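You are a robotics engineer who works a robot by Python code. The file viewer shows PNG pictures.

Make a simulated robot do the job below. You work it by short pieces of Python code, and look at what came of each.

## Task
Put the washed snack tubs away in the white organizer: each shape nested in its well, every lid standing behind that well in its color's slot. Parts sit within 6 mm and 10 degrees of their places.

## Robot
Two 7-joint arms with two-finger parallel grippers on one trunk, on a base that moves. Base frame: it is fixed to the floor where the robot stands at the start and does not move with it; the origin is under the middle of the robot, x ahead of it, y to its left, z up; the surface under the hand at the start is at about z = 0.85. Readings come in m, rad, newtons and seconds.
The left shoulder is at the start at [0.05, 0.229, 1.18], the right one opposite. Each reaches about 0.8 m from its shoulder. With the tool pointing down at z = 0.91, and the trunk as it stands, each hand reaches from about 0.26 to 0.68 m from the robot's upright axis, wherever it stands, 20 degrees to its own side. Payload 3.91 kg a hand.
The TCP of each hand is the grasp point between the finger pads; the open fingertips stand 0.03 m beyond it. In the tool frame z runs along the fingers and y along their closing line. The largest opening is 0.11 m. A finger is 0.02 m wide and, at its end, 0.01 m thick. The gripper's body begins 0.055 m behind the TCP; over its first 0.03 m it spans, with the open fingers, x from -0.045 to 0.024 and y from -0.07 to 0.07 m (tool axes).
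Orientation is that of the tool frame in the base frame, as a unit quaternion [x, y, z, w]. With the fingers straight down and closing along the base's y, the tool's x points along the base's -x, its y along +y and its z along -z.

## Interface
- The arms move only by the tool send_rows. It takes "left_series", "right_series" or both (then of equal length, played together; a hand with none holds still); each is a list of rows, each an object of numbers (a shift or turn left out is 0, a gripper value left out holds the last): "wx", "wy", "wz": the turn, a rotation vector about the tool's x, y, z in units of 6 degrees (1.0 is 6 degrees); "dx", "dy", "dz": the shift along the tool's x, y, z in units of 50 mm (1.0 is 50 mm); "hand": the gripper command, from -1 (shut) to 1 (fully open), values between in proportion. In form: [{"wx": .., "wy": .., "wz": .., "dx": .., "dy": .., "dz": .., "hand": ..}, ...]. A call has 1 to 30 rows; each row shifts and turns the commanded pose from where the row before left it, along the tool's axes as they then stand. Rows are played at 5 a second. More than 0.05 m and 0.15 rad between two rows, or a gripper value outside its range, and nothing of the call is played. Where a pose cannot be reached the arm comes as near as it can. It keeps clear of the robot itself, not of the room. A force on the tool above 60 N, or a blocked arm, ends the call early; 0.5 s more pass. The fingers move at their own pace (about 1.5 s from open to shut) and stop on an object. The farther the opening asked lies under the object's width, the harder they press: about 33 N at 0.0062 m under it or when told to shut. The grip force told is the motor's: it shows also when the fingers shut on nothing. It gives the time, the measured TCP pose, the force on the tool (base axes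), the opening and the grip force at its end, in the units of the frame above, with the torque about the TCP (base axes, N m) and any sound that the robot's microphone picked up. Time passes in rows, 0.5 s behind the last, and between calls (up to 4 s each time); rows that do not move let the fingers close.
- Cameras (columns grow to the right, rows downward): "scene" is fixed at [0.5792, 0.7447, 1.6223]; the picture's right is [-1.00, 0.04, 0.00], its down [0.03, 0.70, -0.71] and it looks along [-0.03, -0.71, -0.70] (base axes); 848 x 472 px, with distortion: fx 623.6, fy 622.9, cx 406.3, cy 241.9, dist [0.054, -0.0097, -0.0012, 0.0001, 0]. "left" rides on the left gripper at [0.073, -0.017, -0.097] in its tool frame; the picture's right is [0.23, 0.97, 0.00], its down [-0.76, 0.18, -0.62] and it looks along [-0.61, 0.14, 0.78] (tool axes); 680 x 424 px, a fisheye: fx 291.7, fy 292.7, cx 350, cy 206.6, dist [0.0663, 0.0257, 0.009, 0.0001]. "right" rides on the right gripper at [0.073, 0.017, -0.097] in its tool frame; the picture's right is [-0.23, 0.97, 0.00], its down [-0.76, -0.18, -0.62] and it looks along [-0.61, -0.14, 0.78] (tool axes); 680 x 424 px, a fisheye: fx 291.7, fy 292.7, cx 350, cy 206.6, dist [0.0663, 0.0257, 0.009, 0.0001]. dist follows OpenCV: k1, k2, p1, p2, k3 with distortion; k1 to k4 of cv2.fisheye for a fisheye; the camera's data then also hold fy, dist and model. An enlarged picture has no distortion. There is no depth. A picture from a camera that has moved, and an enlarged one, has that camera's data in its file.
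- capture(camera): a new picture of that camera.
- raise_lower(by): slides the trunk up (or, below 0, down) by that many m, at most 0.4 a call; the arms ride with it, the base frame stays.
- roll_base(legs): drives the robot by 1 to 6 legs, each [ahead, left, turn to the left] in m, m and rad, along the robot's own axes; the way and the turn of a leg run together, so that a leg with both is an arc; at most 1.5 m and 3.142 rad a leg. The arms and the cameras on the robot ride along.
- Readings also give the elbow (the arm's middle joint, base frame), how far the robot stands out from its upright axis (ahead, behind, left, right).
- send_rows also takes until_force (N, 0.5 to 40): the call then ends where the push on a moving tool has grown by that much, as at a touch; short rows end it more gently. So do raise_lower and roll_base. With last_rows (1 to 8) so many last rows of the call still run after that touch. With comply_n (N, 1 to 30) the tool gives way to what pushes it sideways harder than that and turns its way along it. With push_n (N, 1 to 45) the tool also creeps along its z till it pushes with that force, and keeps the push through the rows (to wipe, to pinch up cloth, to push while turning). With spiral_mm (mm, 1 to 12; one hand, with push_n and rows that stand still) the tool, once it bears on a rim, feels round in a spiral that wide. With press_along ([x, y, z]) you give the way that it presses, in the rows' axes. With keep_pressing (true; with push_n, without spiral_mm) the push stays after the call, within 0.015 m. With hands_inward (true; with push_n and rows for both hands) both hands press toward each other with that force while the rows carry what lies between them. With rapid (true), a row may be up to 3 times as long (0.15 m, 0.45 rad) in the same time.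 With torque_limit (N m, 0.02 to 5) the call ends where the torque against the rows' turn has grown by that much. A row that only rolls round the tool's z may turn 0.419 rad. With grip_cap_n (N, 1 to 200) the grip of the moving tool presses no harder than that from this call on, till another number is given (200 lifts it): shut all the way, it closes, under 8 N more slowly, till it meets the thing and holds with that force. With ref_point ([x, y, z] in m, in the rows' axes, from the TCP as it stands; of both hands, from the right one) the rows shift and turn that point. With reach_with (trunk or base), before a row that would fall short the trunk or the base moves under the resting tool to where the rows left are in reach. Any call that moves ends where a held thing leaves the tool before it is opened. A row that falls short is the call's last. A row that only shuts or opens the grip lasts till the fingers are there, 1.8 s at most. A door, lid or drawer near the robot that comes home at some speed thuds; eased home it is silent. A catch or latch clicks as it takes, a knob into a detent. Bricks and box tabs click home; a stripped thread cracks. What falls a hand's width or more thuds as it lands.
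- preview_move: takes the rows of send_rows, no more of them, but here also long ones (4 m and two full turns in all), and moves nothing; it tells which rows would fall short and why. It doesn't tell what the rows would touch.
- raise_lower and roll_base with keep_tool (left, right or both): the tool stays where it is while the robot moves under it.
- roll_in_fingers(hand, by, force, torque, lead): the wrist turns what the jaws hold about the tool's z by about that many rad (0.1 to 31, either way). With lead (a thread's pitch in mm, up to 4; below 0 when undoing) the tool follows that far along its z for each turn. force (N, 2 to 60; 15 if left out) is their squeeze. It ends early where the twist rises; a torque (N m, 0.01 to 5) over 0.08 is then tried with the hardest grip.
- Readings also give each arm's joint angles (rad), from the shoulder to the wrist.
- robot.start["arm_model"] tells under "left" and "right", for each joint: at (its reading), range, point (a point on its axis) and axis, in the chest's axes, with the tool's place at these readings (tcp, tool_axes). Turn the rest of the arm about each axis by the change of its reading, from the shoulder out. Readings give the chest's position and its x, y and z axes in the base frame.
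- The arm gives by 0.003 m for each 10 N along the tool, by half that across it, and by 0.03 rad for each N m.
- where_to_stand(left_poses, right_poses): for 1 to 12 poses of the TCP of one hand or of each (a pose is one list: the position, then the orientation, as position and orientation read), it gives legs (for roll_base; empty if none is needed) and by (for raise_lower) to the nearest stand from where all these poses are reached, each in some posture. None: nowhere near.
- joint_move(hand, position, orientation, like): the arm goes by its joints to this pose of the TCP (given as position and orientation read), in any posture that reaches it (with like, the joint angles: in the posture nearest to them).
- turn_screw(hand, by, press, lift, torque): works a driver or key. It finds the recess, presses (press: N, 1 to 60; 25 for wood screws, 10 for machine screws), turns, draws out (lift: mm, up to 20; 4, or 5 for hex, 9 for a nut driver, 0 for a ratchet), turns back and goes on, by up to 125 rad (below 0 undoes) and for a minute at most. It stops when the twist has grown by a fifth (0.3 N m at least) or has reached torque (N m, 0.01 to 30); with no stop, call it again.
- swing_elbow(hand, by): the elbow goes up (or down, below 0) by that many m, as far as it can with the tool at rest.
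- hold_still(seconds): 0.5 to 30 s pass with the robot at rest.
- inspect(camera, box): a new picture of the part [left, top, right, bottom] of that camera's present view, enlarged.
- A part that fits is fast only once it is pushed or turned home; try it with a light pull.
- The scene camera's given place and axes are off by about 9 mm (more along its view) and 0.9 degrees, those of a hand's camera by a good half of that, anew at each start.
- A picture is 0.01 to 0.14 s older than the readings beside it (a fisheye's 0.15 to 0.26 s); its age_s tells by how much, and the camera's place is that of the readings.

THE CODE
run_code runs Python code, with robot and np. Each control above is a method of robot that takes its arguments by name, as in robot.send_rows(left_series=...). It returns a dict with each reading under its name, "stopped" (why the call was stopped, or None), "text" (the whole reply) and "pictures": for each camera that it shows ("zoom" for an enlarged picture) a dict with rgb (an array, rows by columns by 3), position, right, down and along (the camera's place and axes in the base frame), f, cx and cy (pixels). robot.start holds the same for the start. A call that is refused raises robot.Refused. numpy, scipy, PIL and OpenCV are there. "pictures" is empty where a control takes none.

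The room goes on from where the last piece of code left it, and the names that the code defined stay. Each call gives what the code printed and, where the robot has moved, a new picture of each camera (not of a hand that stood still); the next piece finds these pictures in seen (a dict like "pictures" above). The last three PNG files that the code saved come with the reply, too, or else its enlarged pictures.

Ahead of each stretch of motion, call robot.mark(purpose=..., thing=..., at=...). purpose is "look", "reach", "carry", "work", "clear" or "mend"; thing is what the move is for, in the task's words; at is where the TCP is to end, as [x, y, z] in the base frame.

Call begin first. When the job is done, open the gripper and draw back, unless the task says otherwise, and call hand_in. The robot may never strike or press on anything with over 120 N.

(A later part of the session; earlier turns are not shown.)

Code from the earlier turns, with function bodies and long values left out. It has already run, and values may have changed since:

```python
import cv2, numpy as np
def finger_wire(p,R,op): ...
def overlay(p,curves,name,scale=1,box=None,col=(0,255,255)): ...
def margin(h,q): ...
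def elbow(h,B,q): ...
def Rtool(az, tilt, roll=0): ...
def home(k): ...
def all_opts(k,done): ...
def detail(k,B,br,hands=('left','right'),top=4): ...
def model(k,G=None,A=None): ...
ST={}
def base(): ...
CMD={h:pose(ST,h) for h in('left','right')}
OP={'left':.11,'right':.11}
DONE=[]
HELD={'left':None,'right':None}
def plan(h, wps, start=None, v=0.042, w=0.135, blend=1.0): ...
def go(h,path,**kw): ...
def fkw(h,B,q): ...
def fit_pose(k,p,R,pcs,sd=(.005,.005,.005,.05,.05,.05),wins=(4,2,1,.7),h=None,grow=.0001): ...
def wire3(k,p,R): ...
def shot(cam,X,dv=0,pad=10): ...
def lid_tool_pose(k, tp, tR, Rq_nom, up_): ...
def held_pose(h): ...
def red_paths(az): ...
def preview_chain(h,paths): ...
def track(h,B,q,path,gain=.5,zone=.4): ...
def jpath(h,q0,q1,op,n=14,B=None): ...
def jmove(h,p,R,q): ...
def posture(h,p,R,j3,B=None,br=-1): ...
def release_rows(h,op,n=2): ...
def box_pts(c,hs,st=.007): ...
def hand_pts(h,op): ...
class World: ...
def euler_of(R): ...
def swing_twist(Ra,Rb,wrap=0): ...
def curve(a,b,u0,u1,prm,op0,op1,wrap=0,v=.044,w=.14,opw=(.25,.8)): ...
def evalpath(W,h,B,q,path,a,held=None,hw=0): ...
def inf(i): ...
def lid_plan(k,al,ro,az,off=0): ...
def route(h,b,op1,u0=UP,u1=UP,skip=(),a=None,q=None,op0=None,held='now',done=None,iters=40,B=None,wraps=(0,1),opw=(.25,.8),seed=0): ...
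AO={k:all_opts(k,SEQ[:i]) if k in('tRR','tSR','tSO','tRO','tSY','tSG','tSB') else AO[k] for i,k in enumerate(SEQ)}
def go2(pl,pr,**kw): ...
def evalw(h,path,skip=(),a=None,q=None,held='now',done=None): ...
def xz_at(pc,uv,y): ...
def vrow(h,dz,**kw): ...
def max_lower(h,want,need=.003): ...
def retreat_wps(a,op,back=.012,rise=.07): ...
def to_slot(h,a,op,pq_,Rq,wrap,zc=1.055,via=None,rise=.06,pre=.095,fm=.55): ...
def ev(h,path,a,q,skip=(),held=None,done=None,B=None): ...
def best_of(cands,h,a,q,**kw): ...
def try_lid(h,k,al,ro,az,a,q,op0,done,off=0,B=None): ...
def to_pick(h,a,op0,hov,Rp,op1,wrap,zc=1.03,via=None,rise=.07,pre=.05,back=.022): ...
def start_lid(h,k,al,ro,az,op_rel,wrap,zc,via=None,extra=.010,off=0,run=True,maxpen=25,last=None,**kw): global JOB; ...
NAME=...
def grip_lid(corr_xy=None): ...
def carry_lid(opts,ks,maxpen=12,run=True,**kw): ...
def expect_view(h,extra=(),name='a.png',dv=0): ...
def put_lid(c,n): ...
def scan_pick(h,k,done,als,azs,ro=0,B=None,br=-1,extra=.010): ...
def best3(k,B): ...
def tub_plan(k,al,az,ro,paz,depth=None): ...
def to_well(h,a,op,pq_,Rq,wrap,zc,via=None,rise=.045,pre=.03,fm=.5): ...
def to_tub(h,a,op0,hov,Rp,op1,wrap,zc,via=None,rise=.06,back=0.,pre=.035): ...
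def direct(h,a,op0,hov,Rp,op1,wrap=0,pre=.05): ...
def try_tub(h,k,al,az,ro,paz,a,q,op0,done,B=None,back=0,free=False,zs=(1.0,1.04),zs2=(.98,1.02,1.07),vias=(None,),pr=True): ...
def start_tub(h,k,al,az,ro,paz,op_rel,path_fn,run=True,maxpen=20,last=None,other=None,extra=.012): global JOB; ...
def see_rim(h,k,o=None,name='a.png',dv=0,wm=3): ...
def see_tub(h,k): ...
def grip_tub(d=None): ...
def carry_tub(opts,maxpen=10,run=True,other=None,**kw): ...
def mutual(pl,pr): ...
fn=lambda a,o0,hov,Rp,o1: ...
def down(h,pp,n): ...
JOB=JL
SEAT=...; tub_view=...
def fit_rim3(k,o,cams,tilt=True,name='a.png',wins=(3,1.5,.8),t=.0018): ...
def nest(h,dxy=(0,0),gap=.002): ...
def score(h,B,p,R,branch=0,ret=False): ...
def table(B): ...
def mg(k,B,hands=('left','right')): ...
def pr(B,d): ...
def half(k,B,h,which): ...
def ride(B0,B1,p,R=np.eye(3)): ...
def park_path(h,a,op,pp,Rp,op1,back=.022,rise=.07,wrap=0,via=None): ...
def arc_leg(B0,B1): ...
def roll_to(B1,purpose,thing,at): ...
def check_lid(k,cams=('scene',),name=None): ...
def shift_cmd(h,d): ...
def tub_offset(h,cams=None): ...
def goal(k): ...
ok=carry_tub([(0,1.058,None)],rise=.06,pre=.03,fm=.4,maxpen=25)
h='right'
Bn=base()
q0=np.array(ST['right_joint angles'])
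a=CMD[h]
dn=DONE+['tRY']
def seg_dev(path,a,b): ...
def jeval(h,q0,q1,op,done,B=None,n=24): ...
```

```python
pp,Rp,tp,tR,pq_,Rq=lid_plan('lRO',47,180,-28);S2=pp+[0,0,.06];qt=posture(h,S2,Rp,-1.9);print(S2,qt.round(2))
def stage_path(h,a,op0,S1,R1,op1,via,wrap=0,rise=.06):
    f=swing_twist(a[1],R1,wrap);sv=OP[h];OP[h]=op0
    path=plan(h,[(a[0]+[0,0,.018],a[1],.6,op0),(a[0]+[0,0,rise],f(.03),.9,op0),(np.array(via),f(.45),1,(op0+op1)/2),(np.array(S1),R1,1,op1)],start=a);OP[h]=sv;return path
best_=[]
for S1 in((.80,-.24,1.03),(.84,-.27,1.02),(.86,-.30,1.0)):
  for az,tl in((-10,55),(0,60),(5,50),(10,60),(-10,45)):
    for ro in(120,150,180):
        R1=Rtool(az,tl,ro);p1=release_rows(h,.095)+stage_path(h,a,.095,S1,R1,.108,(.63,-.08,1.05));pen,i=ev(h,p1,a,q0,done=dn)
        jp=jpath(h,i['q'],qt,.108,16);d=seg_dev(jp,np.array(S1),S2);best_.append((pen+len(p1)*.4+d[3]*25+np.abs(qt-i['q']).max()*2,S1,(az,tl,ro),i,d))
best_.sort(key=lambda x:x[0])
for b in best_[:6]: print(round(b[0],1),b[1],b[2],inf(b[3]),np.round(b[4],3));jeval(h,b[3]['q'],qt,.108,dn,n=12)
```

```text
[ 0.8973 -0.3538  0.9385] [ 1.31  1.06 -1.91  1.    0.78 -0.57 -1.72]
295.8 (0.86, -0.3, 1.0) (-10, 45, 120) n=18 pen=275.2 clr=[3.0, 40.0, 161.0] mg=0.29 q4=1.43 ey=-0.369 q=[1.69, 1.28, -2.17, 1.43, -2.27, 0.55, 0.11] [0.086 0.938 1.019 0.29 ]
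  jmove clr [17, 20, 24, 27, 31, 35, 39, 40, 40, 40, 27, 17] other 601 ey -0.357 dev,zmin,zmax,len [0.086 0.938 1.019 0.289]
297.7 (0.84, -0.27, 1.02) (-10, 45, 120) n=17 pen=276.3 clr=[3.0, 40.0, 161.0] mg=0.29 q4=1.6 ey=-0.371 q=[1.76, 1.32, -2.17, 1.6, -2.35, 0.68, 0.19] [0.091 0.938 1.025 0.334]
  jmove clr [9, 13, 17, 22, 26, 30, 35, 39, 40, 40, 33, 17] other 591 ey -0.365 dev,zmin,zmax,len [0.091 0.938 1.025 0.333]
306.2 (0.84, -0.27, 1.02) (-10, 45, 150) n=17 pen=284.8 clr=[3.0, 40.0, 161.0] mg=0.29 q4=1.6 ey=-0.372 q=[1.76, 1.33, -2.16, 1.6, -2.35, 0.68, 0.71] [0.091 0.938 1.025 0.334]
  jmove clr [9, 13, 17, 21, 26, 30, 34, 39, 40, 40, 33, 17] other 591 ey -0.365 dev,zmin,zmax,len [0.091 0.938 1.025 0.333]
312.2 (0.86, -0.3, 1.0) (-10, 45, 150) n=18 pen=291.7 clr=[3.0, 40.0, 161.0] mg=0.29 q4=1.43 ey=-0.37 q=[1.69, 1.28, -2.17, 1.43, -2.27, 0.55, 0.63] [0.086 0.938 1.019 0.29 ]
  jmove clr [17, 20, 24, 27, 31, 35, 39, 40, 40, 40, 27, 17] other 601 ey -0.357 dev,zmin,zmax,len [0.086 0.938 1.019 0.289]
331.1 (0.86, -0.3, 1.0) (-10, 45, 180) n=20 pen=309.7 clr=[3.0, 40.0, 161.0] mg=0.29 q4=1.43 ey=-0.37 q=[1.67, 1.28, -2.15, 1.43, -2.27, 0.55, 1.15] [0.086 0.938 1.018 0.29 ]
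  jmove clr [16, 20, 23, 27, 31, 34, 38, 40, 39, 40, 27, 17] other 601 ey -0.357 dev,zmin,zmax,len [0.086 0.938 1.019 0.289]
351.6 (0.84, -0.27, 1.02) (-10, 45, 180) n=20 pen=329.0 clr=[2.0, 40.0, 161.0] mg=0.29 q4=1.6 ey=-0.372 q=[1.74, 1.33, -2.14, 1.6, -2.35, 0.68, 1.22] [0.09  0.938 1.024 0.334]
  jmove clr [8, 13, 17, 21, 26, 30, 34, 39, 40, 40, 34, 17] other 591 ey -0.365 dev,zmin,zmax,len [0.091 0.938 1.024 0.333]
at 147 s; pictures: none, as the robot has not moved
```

```python
best_=[]
for S1 in((.88,-.17,1.02),(.90,-.22,1.0),(.91,-.27,.99),(.86,-.12,1.04),(.92,-.2,1.02)):
  for az,tl in((-10,50),(0,55),(-25,50),(-15,40),(10,45)):
    for via in((.66,-.02,1.055),(.68,-.05,1.055)):
        R1=Rtool(az,tl,130);p1=release_rows(h,.095)+stage_path(h,a,.095,S1,R1,.108,via);pen,i=ev(h,p1,a,q0,done=dn)
        jp=jpath(h,i['q'],qt,.108,16);d=seg_dev(jp,np.array(S1),S2);best_.append((pen+len(p1)*.4+d[3]*25+np.abs(qt-i['q']).max()*2,S1,(az,tl,130),i,d,via))
best_.sort(key=lambda x:x[0])
for b in best_[:6]: print(round(b[0],1),b[1],b[2],b[5],inf(b[3]),np.round(b[4],3));jeval(h,b[3]['q'],qt,.108,dn,n=12)
```

```text
18.7 (0.92, -0.2, 1.02) (10, 45, 130) (0.66, -0.02, 1.055) n=17 pen=0.1 clr=[3.0, 40.0, 162.0] mg=0.37 q4=1.22 ey=-0.328 q=[1.62, 1.06, -2.04, 1.22, -1.78, 0.43, -0.36] [0.052 0.938 1.033 0.267]
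  jmove clr [34, 31, 27, 22, 19, 18, 21, 30, 32, 37, 31, 17] other 595 ey -0.316 dev,zmin,zmax,len [0.052 0.938 1.032 0.267]
18.7 (0.92, -0.2, 1.02) (10, 45, 130) (0.68, -0.05, 1.055) n=17 pen=0.1 clr=[3.0, 40.0, 162.0] mg=0.37 q4=1.22 ey=-0.329 q=[1.61, 1.06, -2.04, 1.22, -1.78, 0.43, -0.36] [0.052 0.938 1.033 0.268]
  jmove clr [34, 31, 27, 22, 19, 18, 21, 30, 32, 37, 31, 17] other 595 ey -0.316 dev,zmin,zmax,len [0.052 0.938 1.032 0.267]
19.7 (0.9, -0.22, 1.0) (10, 45, 130) (0.68, -0.05, 1.055) n=17 pen=1.4 clr=[3.0, 40.0, 162.0] mg=0.37 q4=1.28 ey=-0.34 q=[1.61, 1.12, -2.09, 1.28, -1.83, 0.37, -0.31] [0.06  0.938 1.023 0.253]
  jmove clr [40, 40, 40, 35, 30, 28, 31, 38, 38, 40, 29, 17] other 601 ey -0.327 dev,zmin,zmax,len [0.06  0.938 1.023 0.253]
20.1 (0.88, -0.17, 1.02) (10, 45, 130) (0.66, -0.02, 1.055) n=16 pen=0.1 clr=[3.0, 40.0, 162.0] mg=0.37 q4=1.47 ey=-0.334 q=[1.66, 1.13, -2.07, 1.47, -2.12, 0.51, -0.0] [0.065 0.938 1.028 0.313]
  jmove clr [40, 40, 40, 40, 40, 38, 33, 36, 40, 40, 37, 17] other 557 ey -0.329 dev,zmin,zmax,len [0.065 0.938 1.028 0.312]
20.1 (0.88, -0.17, 1.02) (10, 45, 130) (0.68, -0.05, 1.055) n=16 pen=0.1 clr=[3.0, 40.0, 162.0] mg=0.37 q4=1.47 ey=-0.335 q=[1.66, 1.13, -2.06, 1.47, -2.12, 0.51, -0.0] [0.065 0.938 1.028 0.313]
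  jmove clr [40, 40, 40, 40, 40, 38, 33, 36, 40, 40, 37, 17] other 557 ey -0.329 dev,zmin,zmax,len [0.065 0.938 1.028 0.312]
20.8 (0.91, -0.27, 0.99) (10, 45, 130) (0.68, -0.05, 1.055) n=18 pen=4.1 clr=[3.0, 40.0, 162.0] mg=0.37 q4=1.1 ey=-0.348 q=[1.52, 1.13, -2.03, 1.1, -1.41, 0.33, -0.79] [0.052 0.938 1.018 0.203]
  jmove clr [39, 34, 29, 26, 25, 27, 34, 39, 39, 32, 22, 17] other 601 ey -0.328 dev,zmin,zmax,len [0.052 0.938 1.017 0.203]
at 147 s; pictures: none, as the robot has not moved
```

```python
DONE.append('tRY');S1=(.89,-.19,1.02);R1=Rtool(10,45,130)
p1=release_rows(h,.093)+stage_path(h,a,.093,S1,R1,.108,(.66,-.02,1.055));i=evalw(h,p1)
if i['pen']<3 and preview_chain(h,[p1]):
    robot.mark(purpose='clear',thing=NAME['tRY'],at=[float(x) for x in p1[4][0]]);robot.mark(purpose='reach',thing=NAME['lRO'],at=[float(x) for x in pp]);r=go(h,p1)
    if not r['stopped']:
        q1=np.array(ST['right_joint angles']);S2=pp+[0,0,.045];qt=posture(h,S2,Rp,-1.95);print(qt.round(2));jp=jeval(h,q1,qt,.108,DONE,n=16)
        W=World(h,[],DONE);cm=min(W.clr(p,R,.108)[0] for p,R,_ in jp)
        if cm>.012: r=jmove(h,S2,Rp,qt);print(r['text'][-300:])
        JOB=dict(h=h,k='lRO',al=47,ro=180,az=-28,pp=pp,Rp=Rp,op=.108,off=0)
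```

```text
n=17 pen=0.1 clr=[2.0, 40.0, 162.0] mg=0.37 q4=1.4 ey=-0.336 q=[1.66, 1.13, -2.08, 1.4, -2.0, 0.46, -0.13]
   hand [2, 7, 21, 40, 40, 40, 40, 40, 40, 34, 22, 36, 40, 40, 40, 40, 40]
preview: every row is in reach 
t=151.4 right stopped=None p=[ 0.8912 -0.1876  1.0185] err=[ 1.2  2.4 -1.5] rot=[-0.29 -0.09  0.06] F=[0.8, -0.3, 0.1] open=0.1068 grip=0.0 q=[ 1.66  1.13 -2.08  1.4  -2.    0.47 -0.13] E=[0.511, -0.3285, 1.2712] chest=[0.1785, 0.0969, 1.2663]
  > right joints allow a turn about the tool's z of: [3.316, -3.142]
[ 1.3   1.03 -1.95  0.96  0.78 -0.54 -1.68]
  jmove clr [40, 40, 40, 40, 40, 40, 37, 32, 31, 33, 38, 40, 40, 40, 30, 17] other 574 ey -0.329 dev,zmin,zmax,len [0.056 0.923 1.018 0.287]
t=155.5 right stopped=None p=[ 0.8969 -0.3537  0.9237] err=[-0.4  0.1  0.2] rot=[0.   0.15 0.23] F=[0.1, -0.1, -1.3] open=0.1068 grip=0.1 q=[ 1.31  1.03 -1.97  0.96  0.78 -0.52 -1.68] E=[0.527, -0.3054, 1.2132] chest=[0.178, 0.0965, 1.268]
.677]
right_elbow: [0.527, -0.3054, 1.2132]
trunk travel left (down, up): [-0.488, 0.015]
robot x, y, heading: [0.1762, 0.0973, 0.277]
stands out: [0.631, 0.295, 0.54, 0.698]
chest position: [0.178, 0.0965, 1.268]
chest axes: [[0.9611, 0.2762, 0.0001], [-0.2762, 0.9611, 0.0001], [0.0, -0.0001, 1.0]]
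at 156 s; pictures: scene, right
```

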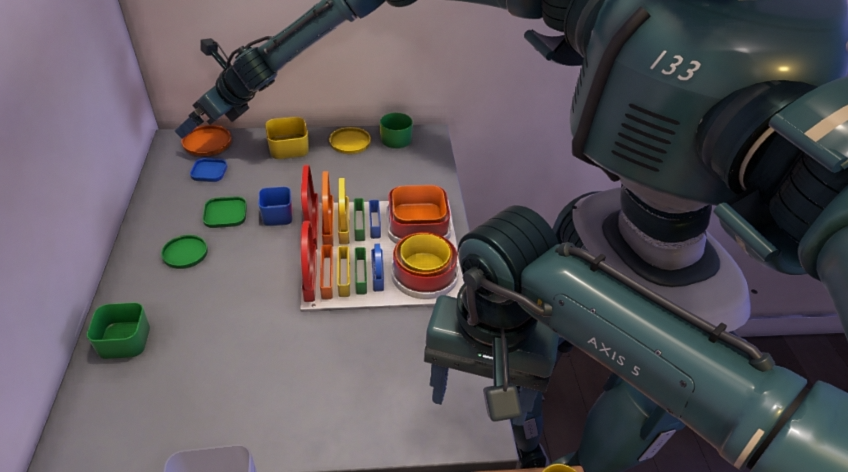

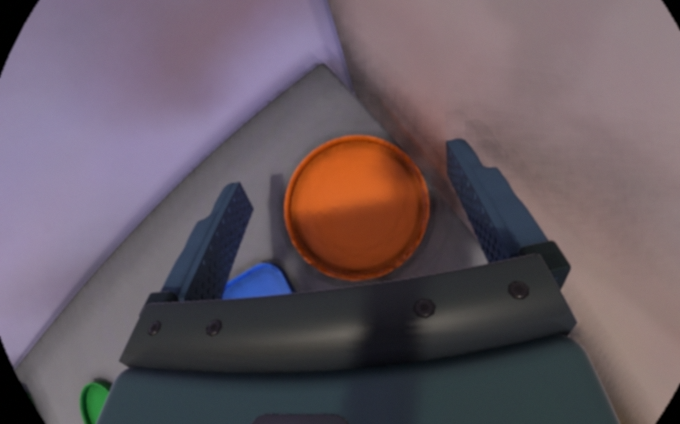

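```python
def locate3(h,k,name='a.png'):
    p_,R_=home(k);z=shot(h,np.vstack(wire3(k,p_,R_)));p,R=fit_pose(k,p_,R_,[z],sd=(.005,.005,.004,.001,.001,.03),h=h)
    if name: overlay(z,wire3(k,p,R),name,1.2)
    return p,R
def finger_view(h,name='b.png',extra=()):
    p,R=CMD[h];fw=finger_wire(p,R,ST[h+'_opening']);z=shot('scene',np.vstack([fw]+list(extra)),pad=8);overlay(z,[fw]+list(extra),name,1.9)
p1,R1=locate3('right','lRO');finger_view('right',extra=wire3('lRO',*home('lRO')))
x=fit_rim3('tRY',SEAT['tRY'],[('scene',0)],tilt=False,name=None)
```

```text
lRO fit d [-0.4  1.9 -0.6] rot [-0.  0. -0.] n [75] med 0.01
tRY rim off [1.2 0.2 0.3] rot [-0.  0.  0.] [160]
at 156 s; pictures: a.png, b.png
```

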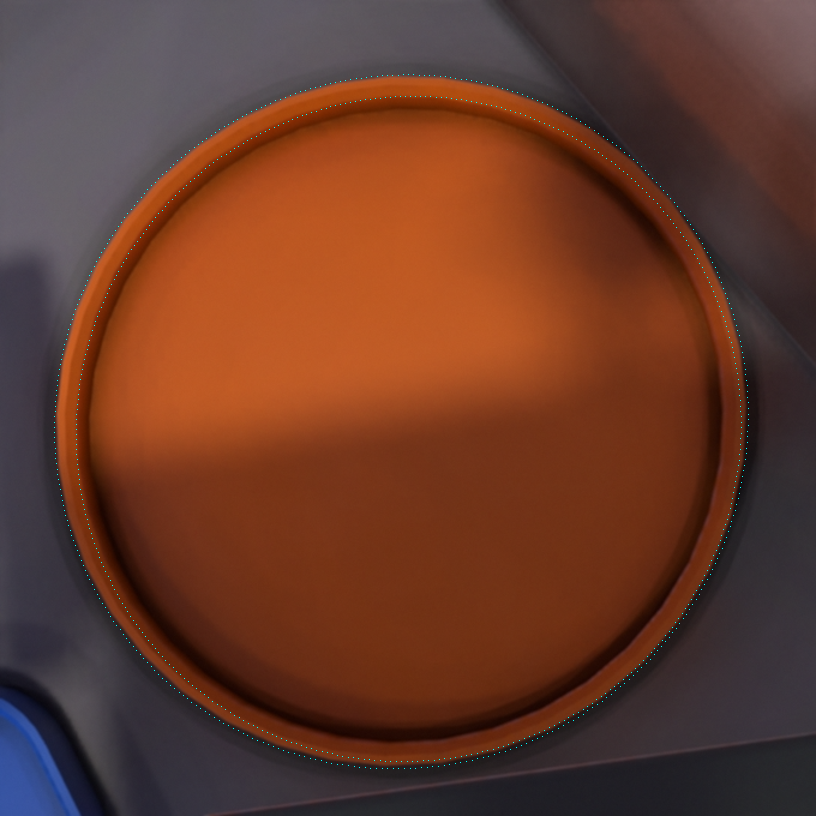

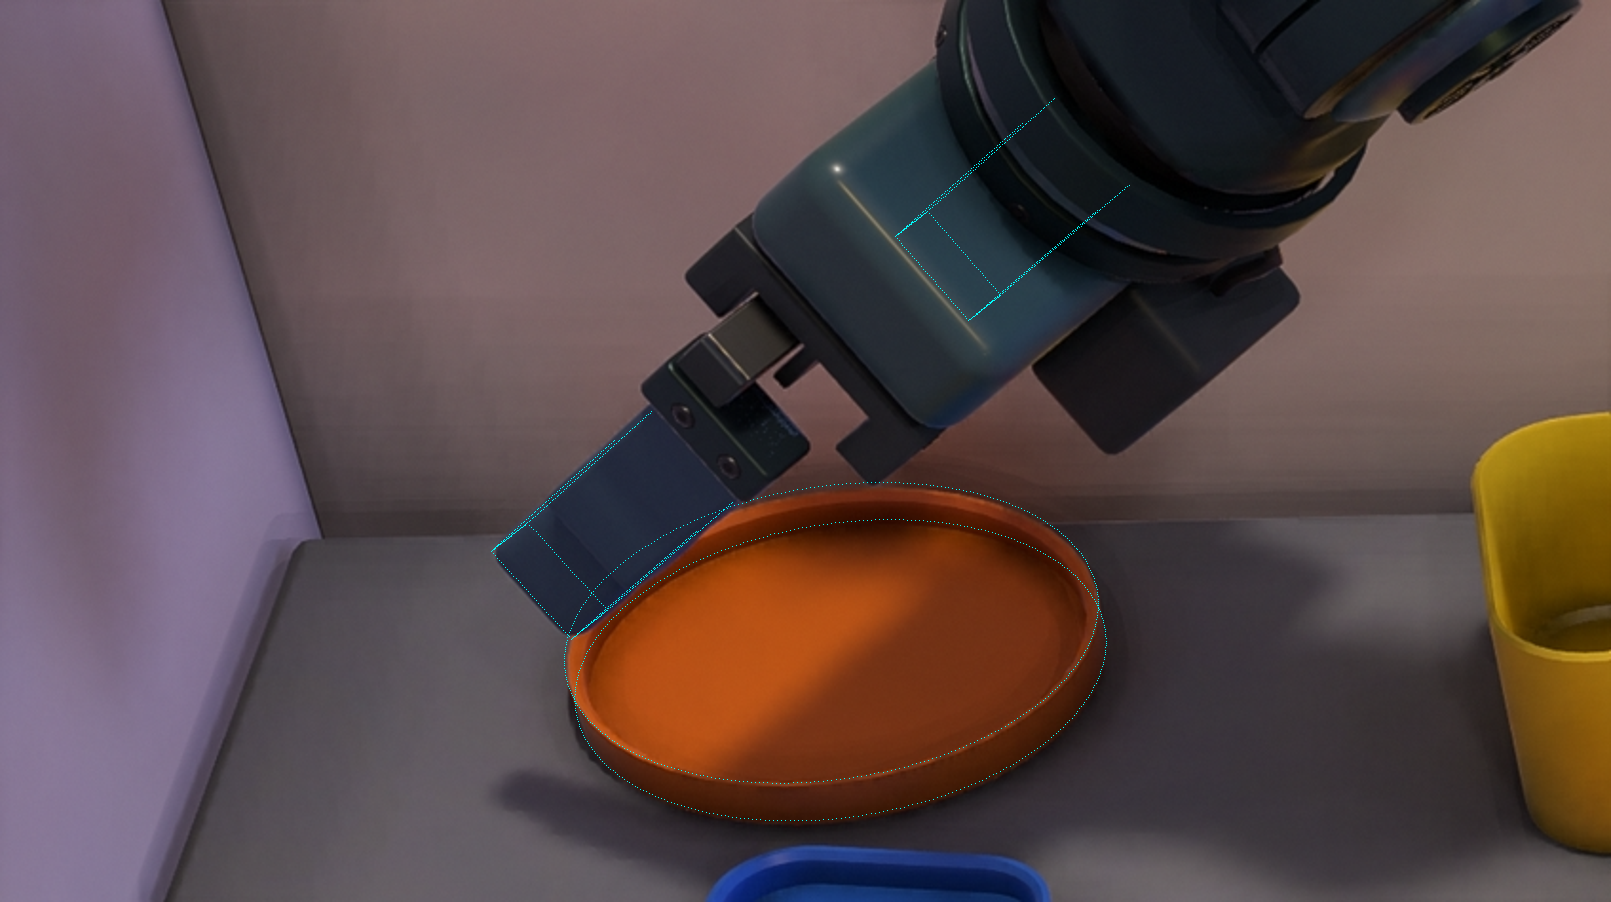

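```python
SEAT['tRY']['x']+=.0012;JOB['seen']=(p1,R1);OP['right']=.11
ok=grip_lid();print(ok)
if ok:
    for pre in(.08,.095):
        carry_lid([(w_,zc,v) for w_ in(0,1) for zc in(1.05,1.08) for v in(None,(.82,-.1),(.8,-.02))],[],run=False,pre=pre)
```

```text
t=157.8 right stopped=None p=[ 0.8968 -0.3517  0.8775] err=[-0.2  0.8 -1. ] rot=[0.   0.15 0.23] F=[0.4, 0.0, -0.5] open=0.1096 grip=0.1 q=[ 1.18  0.92 -1.96  0.79  0.76 -0.43 -1.61] E=[0.5325, -0.2826, 1.1857] chest=[0.178, 0.0966, 1.268]
  > right joints allow a turn about the tool's z of: [6.283, -1.745]
t=158.8 right stopped=None p=[ 0.8968 -0.3517  0.8775] err=[-0.2  0.8 -1. ] rot=[0.   0.15 0.23] F=[0.4, 0.0, 0.0] open=0.0957 grip=33.5 q=[ 1.18  0.92 -1.96  0.79  0.76 -0.43 -1.61] E=[0.5325, -0.2826, 1.1857] chest=[0.178, 0.0966, 1.268]
  > right joints allow a turn about the tool's z of: [6.283, -1.745]
lRO fit d [0.1 0.2 0.2] rot [-0.   0.1  0. ] n [68] med 0.02
in tool frame [-10.6  -0.3  30.6] axis [ 0.732 -0.001 -0.681] xaxis [0.681 0.    0.732]
world diff [0.1 0.2 0.2]
True
n=27 pen=108.9 clr=[14.0, 4.0, 264.0] mg=0.17 q4=0.83 ey=-0.347 q=[0.97, 0.81, -1.59, 2.22, 0.22, -1.59, 1.75] opt=(0, 1.08, (0.82, -0.1))
n=27 pen=28.4 clr=[14.0, 4.0, 264.0] mg=0.15 q4=0.83 ey=-0.342 q=[0.94, 0.81, -1.56, 2.22, 0.21, -1.59, 1.73] opt=(0, 1.08, (0.8, -0.02))
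at 159 s; pictures: scene, right, a.png
```

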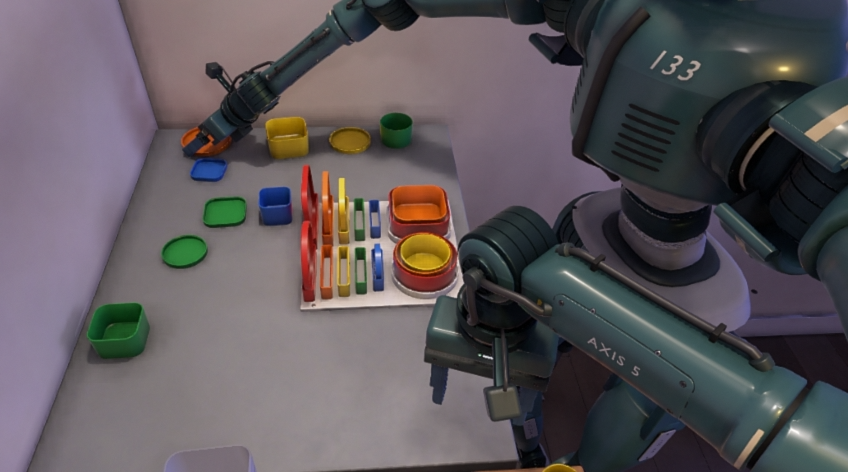

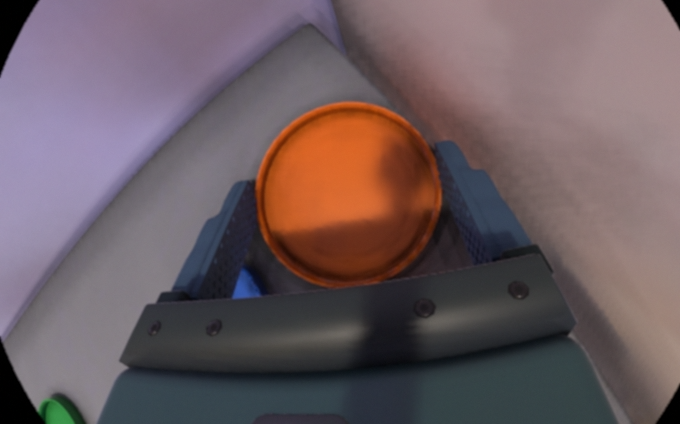

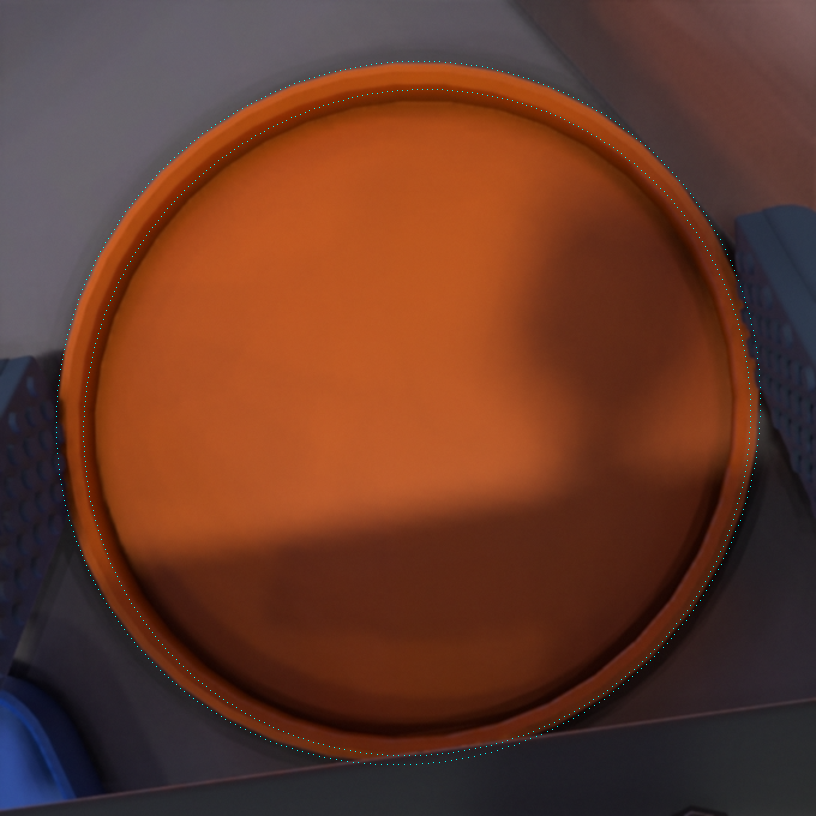

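```python
h='right';k='lRO';_,tp,tR,_=HELD[h];pq_,Rq=lid_tool_pose(k,tp,tR,Rtool(.7,43,0),.036);print(pq_)
def to_slot2(h,a,op,pq_,Rq,wrap,vias,rise=.06,pre=.095,lean=(0,0,0),fs=None):
    f=swing_twist(a[1],Rq,wrap);p1_=a[0]+[0,0,rise]+np.array(lean);p2_=pq_+[-.006,0,pre];P=[p1_]+[np.array(v) for v in vias]+[p2_]
    s=np.cumsum([np.linalg.norm(x-y) for x,y in zip(P,P[1:])]);s=s/s[-1]*.96 if fs is None else list(fs)+[.98]
    sv=OP[h];OP[h]=op;path=plan(h,[(p1_,a[1],.8)]+[(p,f(t)) for p,t in zip(P[1:],s)]+[(pq_+[-.003,0,pre*.45],Rq),(pq_,Rq,.6)],start=a);OP[h]=sv;return path
for vias,pre,fs in(([(.87,-.18,1.03),(.78,0,1.08)],.1,None),([(.87,-.15,1.03),(.76,.03,1.09)],.1,(.4,.8)),([(.87,-.15,1.03),(.76,.03,1.09)],.11,(.3,.7))):
    path=to_slot2(h,CMD[h],OP[h],pq_,Rq,0,vias,pre=pre,lean=(-.003,.012,0),fs=fs);i=evalw(h,path)
for (p,R,o),(q,e) in zip(path,track(h,base(),np.array(ST[h+'_joint angles']),path)): print(p.round(3),q.round(2),round(margin(h,q),2),elbow(h,base(),q).round(3))
```

```text
[0.6276 0.0363 0.9567]
n=28 pen=21.0 clr=[14.0, 4.0, 264.0] mg=0.15 q4=0.83 ey=-0.326 q=[0.92, 0.81, -1.54, 2.22, 0.2, -1.6, 1.72]
   hand [18, 28, 40, 40, 40, 40, 40, 40, 40, 40, 40, 40, 40, 40, 40, 40, 40, 40, 40, 40, 40, 40, 40, 40, 40, 22, 15, 14]
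   held [7, 24, 40, 40, 40, 40, 40, 40, 40, 40, 40, 40, 40, 40, 40, 40, 40, 40, 40, 40, 39, 31, 27, 15, 14, 14, 13, 10]
n=28 pen=22.6 clr=[14.0, 4.0, 264.0] mg=0.15 q4=0.84 ey=-0.323 q=[0.92, 0.81, -1.54, 2.22, 0.2, -1.6, 1.72]
   hand [18, 29, 40, 40, 40, 40, 40, 40, 40, 40, 40, 40, 40, 40, 40, 40, 40, 40, 40, 40, 40, 40, 40, 40, 40, 22, 15, 14]
   held [8, 25, 40, 40, 40, 40, 40, 40, 40, 40, 40, 40, 40, 40, 40, 40, 40, 40, 40, 40, 40, 40, 31, 15, 15, 14, 13, 10]
n=28 pen=8.8 clr=[14.0, 4.0, 263.0] mg=0.14 q4=0.84 ey=-0.322 q=[0.93, 0.81, -1.55, 2.22, 0.2, -1.6, 1.72]
   hand [19, 29, 40, 40, 40, 40, 40, 40, 40, 40, 40, 40, 40, 40, 40, 40, 40, 40, 40, 40, 40, 40, 40, 40, 40, 22, 15, 14]
   held [8, 25, 40, 40, 40, 40, 40, 40, 40, 40, 40, 40, 40, 40, 40, 40, 40, 40, 40, 40, 40, 40, 35, 19, 14, 14, 13, 10]
[ 0.897 -0.351  0.887] [ 1.21  0.95 -1.96  0.84  0.75 -0.46 -1.6 ] 0.61 [ 0.529 -0.291  1.191]
[ 0.895 -0.346  0.91 ] [ 1.27  1.   -1.96  0.95  0.74 -0.53 -1.62] 0.61 [ 0.524 -0.304  1.207]
[ 0.893 -0.332  0.937] [ 1.34  1.06 -1.94  1.07  0.73 -0.62 -1.6 ] 0.62 [ 0.517 -0.316  1.222]
[ 0.89  -0.307  0.955] [ 1.37  1.08 -1.91  1.18  0.72 -0.71 -1.49] 0.66 [ 0.514 -0.321  1.23 ]
[ 0.886 -0.276  0.969] [ 1.39  1.09 -1.86  1.28  0.7  -0.8  -1.35] 0.7 [ 0.514 -0.322  1.233]
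[ 0.882 -0.246  0.984] [ 1.4   1.08 -1.82  1.36  0.7  -0.88 -1.21] 0.74 [ 0.515 -0.321  1.236]
[ 0.878 -0.216  0.998] [ 1.42  1.07 -1.79  1.43  0.69 -0.95 -1.06] 0.78 [ 0.518 -0.317  1.238]
[ 0.875 -0.186  1.013] [ 1.42  1.05 -1.75  1.49  0.69 -1.03 -0.92] 0.82 [ 0.523 -0.312  1.239]
[ 0.869 -0.157  1.026] [ 1.43  1.02 -1.71  1.54  0.69 -1.1  -0.77] 0.86 [ 0.529 -0.306  1.24 ]
[ 0.859 -0.133  1.036] [ 1.43  1.01 -1.68  1.59  0.69 -1.16 -0.62] 0.85 [ 0.532 -0.302  1.24 ]
[ 0.846 -0.111  1.043] [ 1.42  1.   -1.64  1.66  0.69 -1.22 -0.46] 0.79 [ 0.534 -0.299  1.239]
[ 0.833 -0.09   1.05 ] [ 1.41  0.98 -1.61  1.71  0.69 -1.28 -0.3 ] 0.73 [ 0.537 -0.295  1.237]
[ 0.82  -0.068  1.057] [ 1.4   0.96 -1.58  1.76  0.69 -1.33 -0.15] 0.67 [ 0.54  -0.29   1.235]
[ 0.807 -0.047  1.064] [ 1.39  0.93 -1.54  1.81  0.69 -1.39  0.01] 0.62 [ 0.545 -0.283  1.233]
[ 0.794 -0.026  1.071] [ 1.38  0.9  -1.51  1.85  0.69 -1.44  0.17] 0.56 [ 0.55  -0.275  1.23 ]
[ 0.781 -0.004  1.079] [ 1.37  0.86 -1.48  1.89  0.68 -1.5   0.33] 0.51 [ 0.555 -0.265  1.226]
[0.767 0.016 1.085] [ 1.35  0.82 -1.45  1.92  0.67 -1.56  0.49] 0.45 [ 0.561 -0.254  1.222]
[0.75  0.028 1.087] [ 1.33  0.8  -1.42  1.98  0.65 -1.61  0.65] 0.4 [ 0.562 -0.249  1.216]
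[0.727 0.031 1.085] [ 1.29  0.81 -1.4   2.06  0.64 -1.65  0.82] 0.36 [ 0.559 -0.252  1.209]
[0.704 0.033 1.081] [ 1.25  0.82 -1.38  2.14  0.62 -1.68  0.99] 0.32 [ 0.555 -0.256  1.202]
[0.68  0.034 1.077] [ 1.22  0.83 -1.37  2.22  0.6  -1.72  1.16] 0.28 [ 0.552 -0.258  1.194]
[0.657 0.035 1.073] [ 1.18  0.83 -1.37  2.3   0.57 -1.76  1.33] 0.22 [ 0.549 -0.26   1.186]
[0.635 0.036 1.066] [ 1.14  0.83 -1.37  2.36  0.52 -1.8   1.5 ] 0.15 [ 0.546 -0.259  1.177]
[0.624 0.036 1.044] [ 1.07  0.83 -1.41  2.37  0.44 -1.78  1.61] 0.14 [ 0.54  -0.261  1.164]
[0.624 0.036 1.01 ] [ 1.01  0.83 -1.47  2.33  0.33 -1.71  1.67] 0.19 [ 0.532 -0.263  1.15 ]
[0.626 0.036 0.981] [ 0.96  0.82 -1.51  2.27  0.26 -1.65  1.7 ] 0.24 [ 0.527 -0.264  1.14 ]
[0.627 0.036 0.963] [ 0.93  0.82 -1.54  2.24  0.22 -1.61  1.71] 0.28 [ 0.524 -0.263  1.134]
[0.628 0.036 0.957] [ 0.93  0.81 -1.55  2.22  0.2  -1.6   1.72] 0.29 [ 0.523 -0.263  1.132]
at 159 s; pictures: none, as the robot has not moved
```

```python
def run_slot(h,path,pq_,Rq):
    k=HELD[h][0]
    if not preview_chain(h,[path,[(pq_-[0,0,.03],Rq,0)]]): return False
    robot.mark(purpose='carry',thing=NAME[k],at=[float(a) for a in pq_-[0,0,.036]]);r=go(h,path+([path[-1]] if len(path)!=30 else []));return not r['stopped']
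if run_slot(h,path,pq_,Rq): expect_view(h,extra=['lRY','lRG'])
```

```text
preview: every row is in reach 
t=164.7 right stopped=None p=[0.6282 0.0356 0.9551] err=[ 0.6 -0.7 -1.6] rot=[-0.14 -0.07 -0.02] F=[-0.9, 0.2, 0.4] open=0.0957 grip=33.0 q=[ 0.86  0.82 -1.48  2.22  0.18 -1.6   1.67] E=[0.5165, -0.2648, 1.119] chest=[0.178, 0.0966, 1.2677]
  > right joints allow a turn about the tool's z of: [2.443, -5.411]
at 165 s; pictures: scene, right, a.png
```

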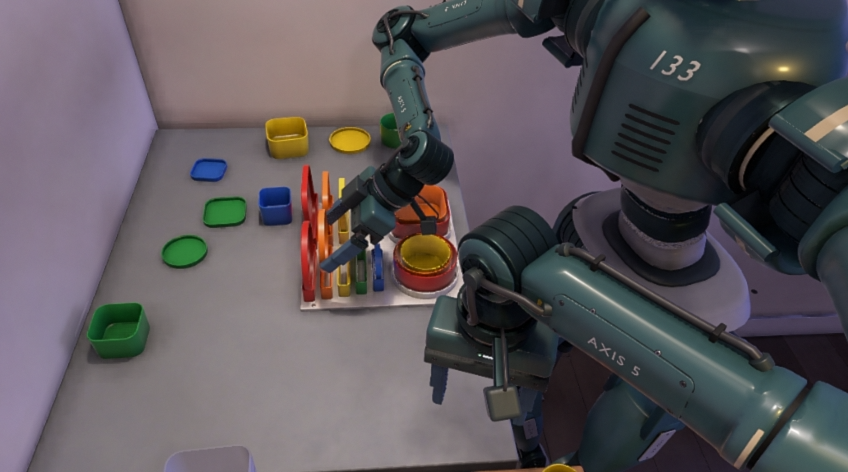

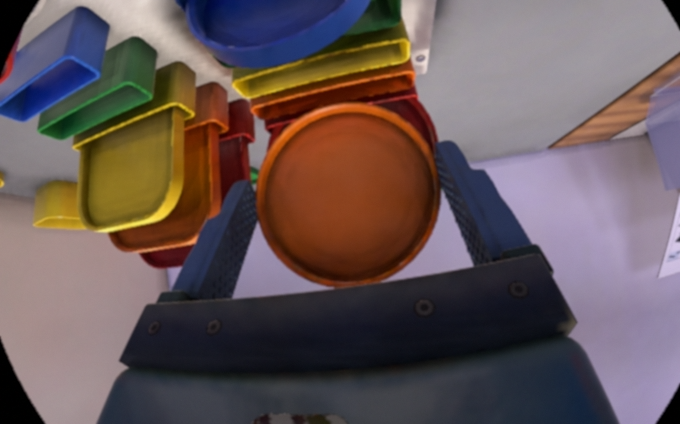

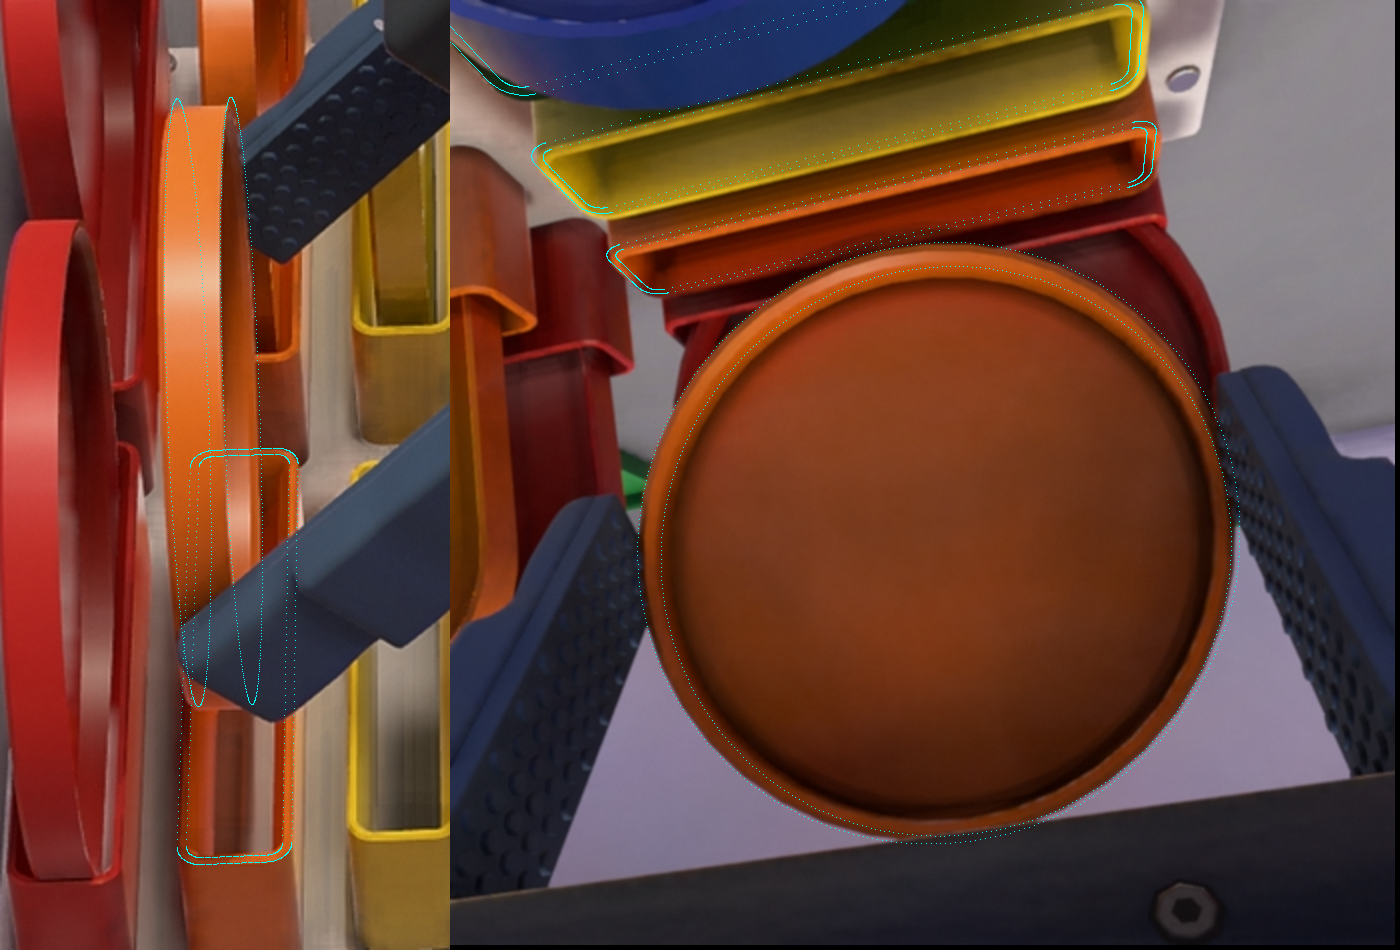

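```python
shift_cmd(h,[.4,-.8,-1.4]);r=put_lid(np.array([.0004,-.0008,.0346]),np.array([1,0,0.]));expect_view(h)
dn=DONE+['lRO'];a=CMD[h];q0=np.array(ST['right_joint angles'])
for k in('lRY','lRG','lSG','lSB'): AO[k]=all_opts(k,dn)
for k in('lRY','lRG','lSG'): detail(k,base(),{'left':-1,'right':-1},('right',),3)
```

```text
lower 0.0336 of 0.0346
t=166.7 right stopped=None p=[0.6282 0.0377 0.9231] err=[0.6 1.4 1.4] rot=[-0.14 -0.07 -0.02] F=[0.6, -0.8, -0.5] open=0.0957 grip=33.4 q=[ 0.8   0.79 -1.5   2.14  0.11 -1.53  1.7 ] E=[0.5069, -0.2611, 1.1082] chest=[0.1781, 0.0966, 1.2677]
  > right joints allow a turn about the tool's z of: [2.443, -5.411]
lRY right (50, 180, -105, 0) m 0.29/0.32 clr tip1 5/cam 18 turn 111 [ 1.3  1.1 -2.2  1.5  1.1 -1.6 -0.3] [ 1.4  0.7 -2.2  2.2  0.3 -1.5  2.2] [ 0.5  -0.33  1.22] [ 0.57 -0.21  1.2 ]
lRY right (40, 0, -120, 0) m 0.17/0.29 clr tip-1 11/side 11 turn 104 [ 1.5  1.1 -2.3  1.5  1.3 -1.4  2.8] [ 1.3  0.6 -2.3  2.2  0.1 -1.6 -0.9] [ 0.5  -0.34  1.24] [ 0.58 -0.19  1.19]
lRY right (50, 0, -105, 0) m 0.22/0.32 clr tip-1 5/fin1 18 turn 111 [ 1.2  1.1 -2.   1.5  1.  -1.6  2.8] [ 1.4  0.7 -2.2  2.2  0.3 -1.5 -1. ] [ 0.49 -0.34  1.21] [ 0.57 -0.21  1.2 ]
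lRG right (50, 180, 60, 0) m 0.28/0.26 clr fin-1 17/fin-1 14 turn 139 [ 1.   0.7 -1.4  0.6  2.5 -0.7  1.6] [ 1.4  0.6 -2.3  2.3  0.3 -1.5  2.3] [ 0.55 -0.22  1.14] [ 0.58 -0.19  1.21]
lRG right (50, 0, -45, 0) m 0.31/0.26 clr cam 13/fin1 14 turn 148 [ 1.3  0.2 -2.2  0.7  1.  -1.1  2.1] [ 1.4  0.6 -2.3  2.3  0.3 -1.5 -0.9] [ 0.58 -0.07  1.17] [ 0.58 -0.19  1.21]
lRG right (50, 180, -45, 0) m 0.31/0.26 clr fin-1 16/fin-1 14 turn 148 [ 1.3  0.2 -2.2  0.7  1.  -1.1 -1.1] [ 1.4  0.6 -2.3  2.3  0.3 -1.5  2.3] [ 0.58 -0.07  1.17] [ 0.58 -0.19  1.21]
lSG right (30, 0, -86, 0) m 0.26/0.24 clr fin-1 9/fin1 7 turn 122 [ 1.4  0.4 -2.3  0.6  1.6 -1.2  2.1] [ 1.   1.  -2.3  2.3 -0.5 -1.6 -0.9] [ 0.59 -0.12  1.2 ] [ 0.49 -0.32  1.17]
lSG right (35, 0, -86, 0) m 0.19/0.20 clr fin-1 9/fin1 11 turn 122 [ 1.4  0.3 -2.4  0.5  1.7 -1.3  2.2] [ 1.1  1.1 -2.3  2.3 -0.4 -1.5 -0.9] [ 0.59 -0.1   1.19] [ 0.5  -0.33  1.19]
lSG right (40, 0, -86, 0) m 0.07/0.16 clr fin-1 9/fin1 15 turn 122 [ 1.3  0.2 -2.4  0.4  1.7 -1.3  2.2] [ 1.2  1.1 -2.3  2.3 -0.3 -1.5 -1. ] [ 0.58 -0.08  1.18] [ 0.5  -0.33  1.2 ]
at 167 s; pictures: scene, right, a.png
```

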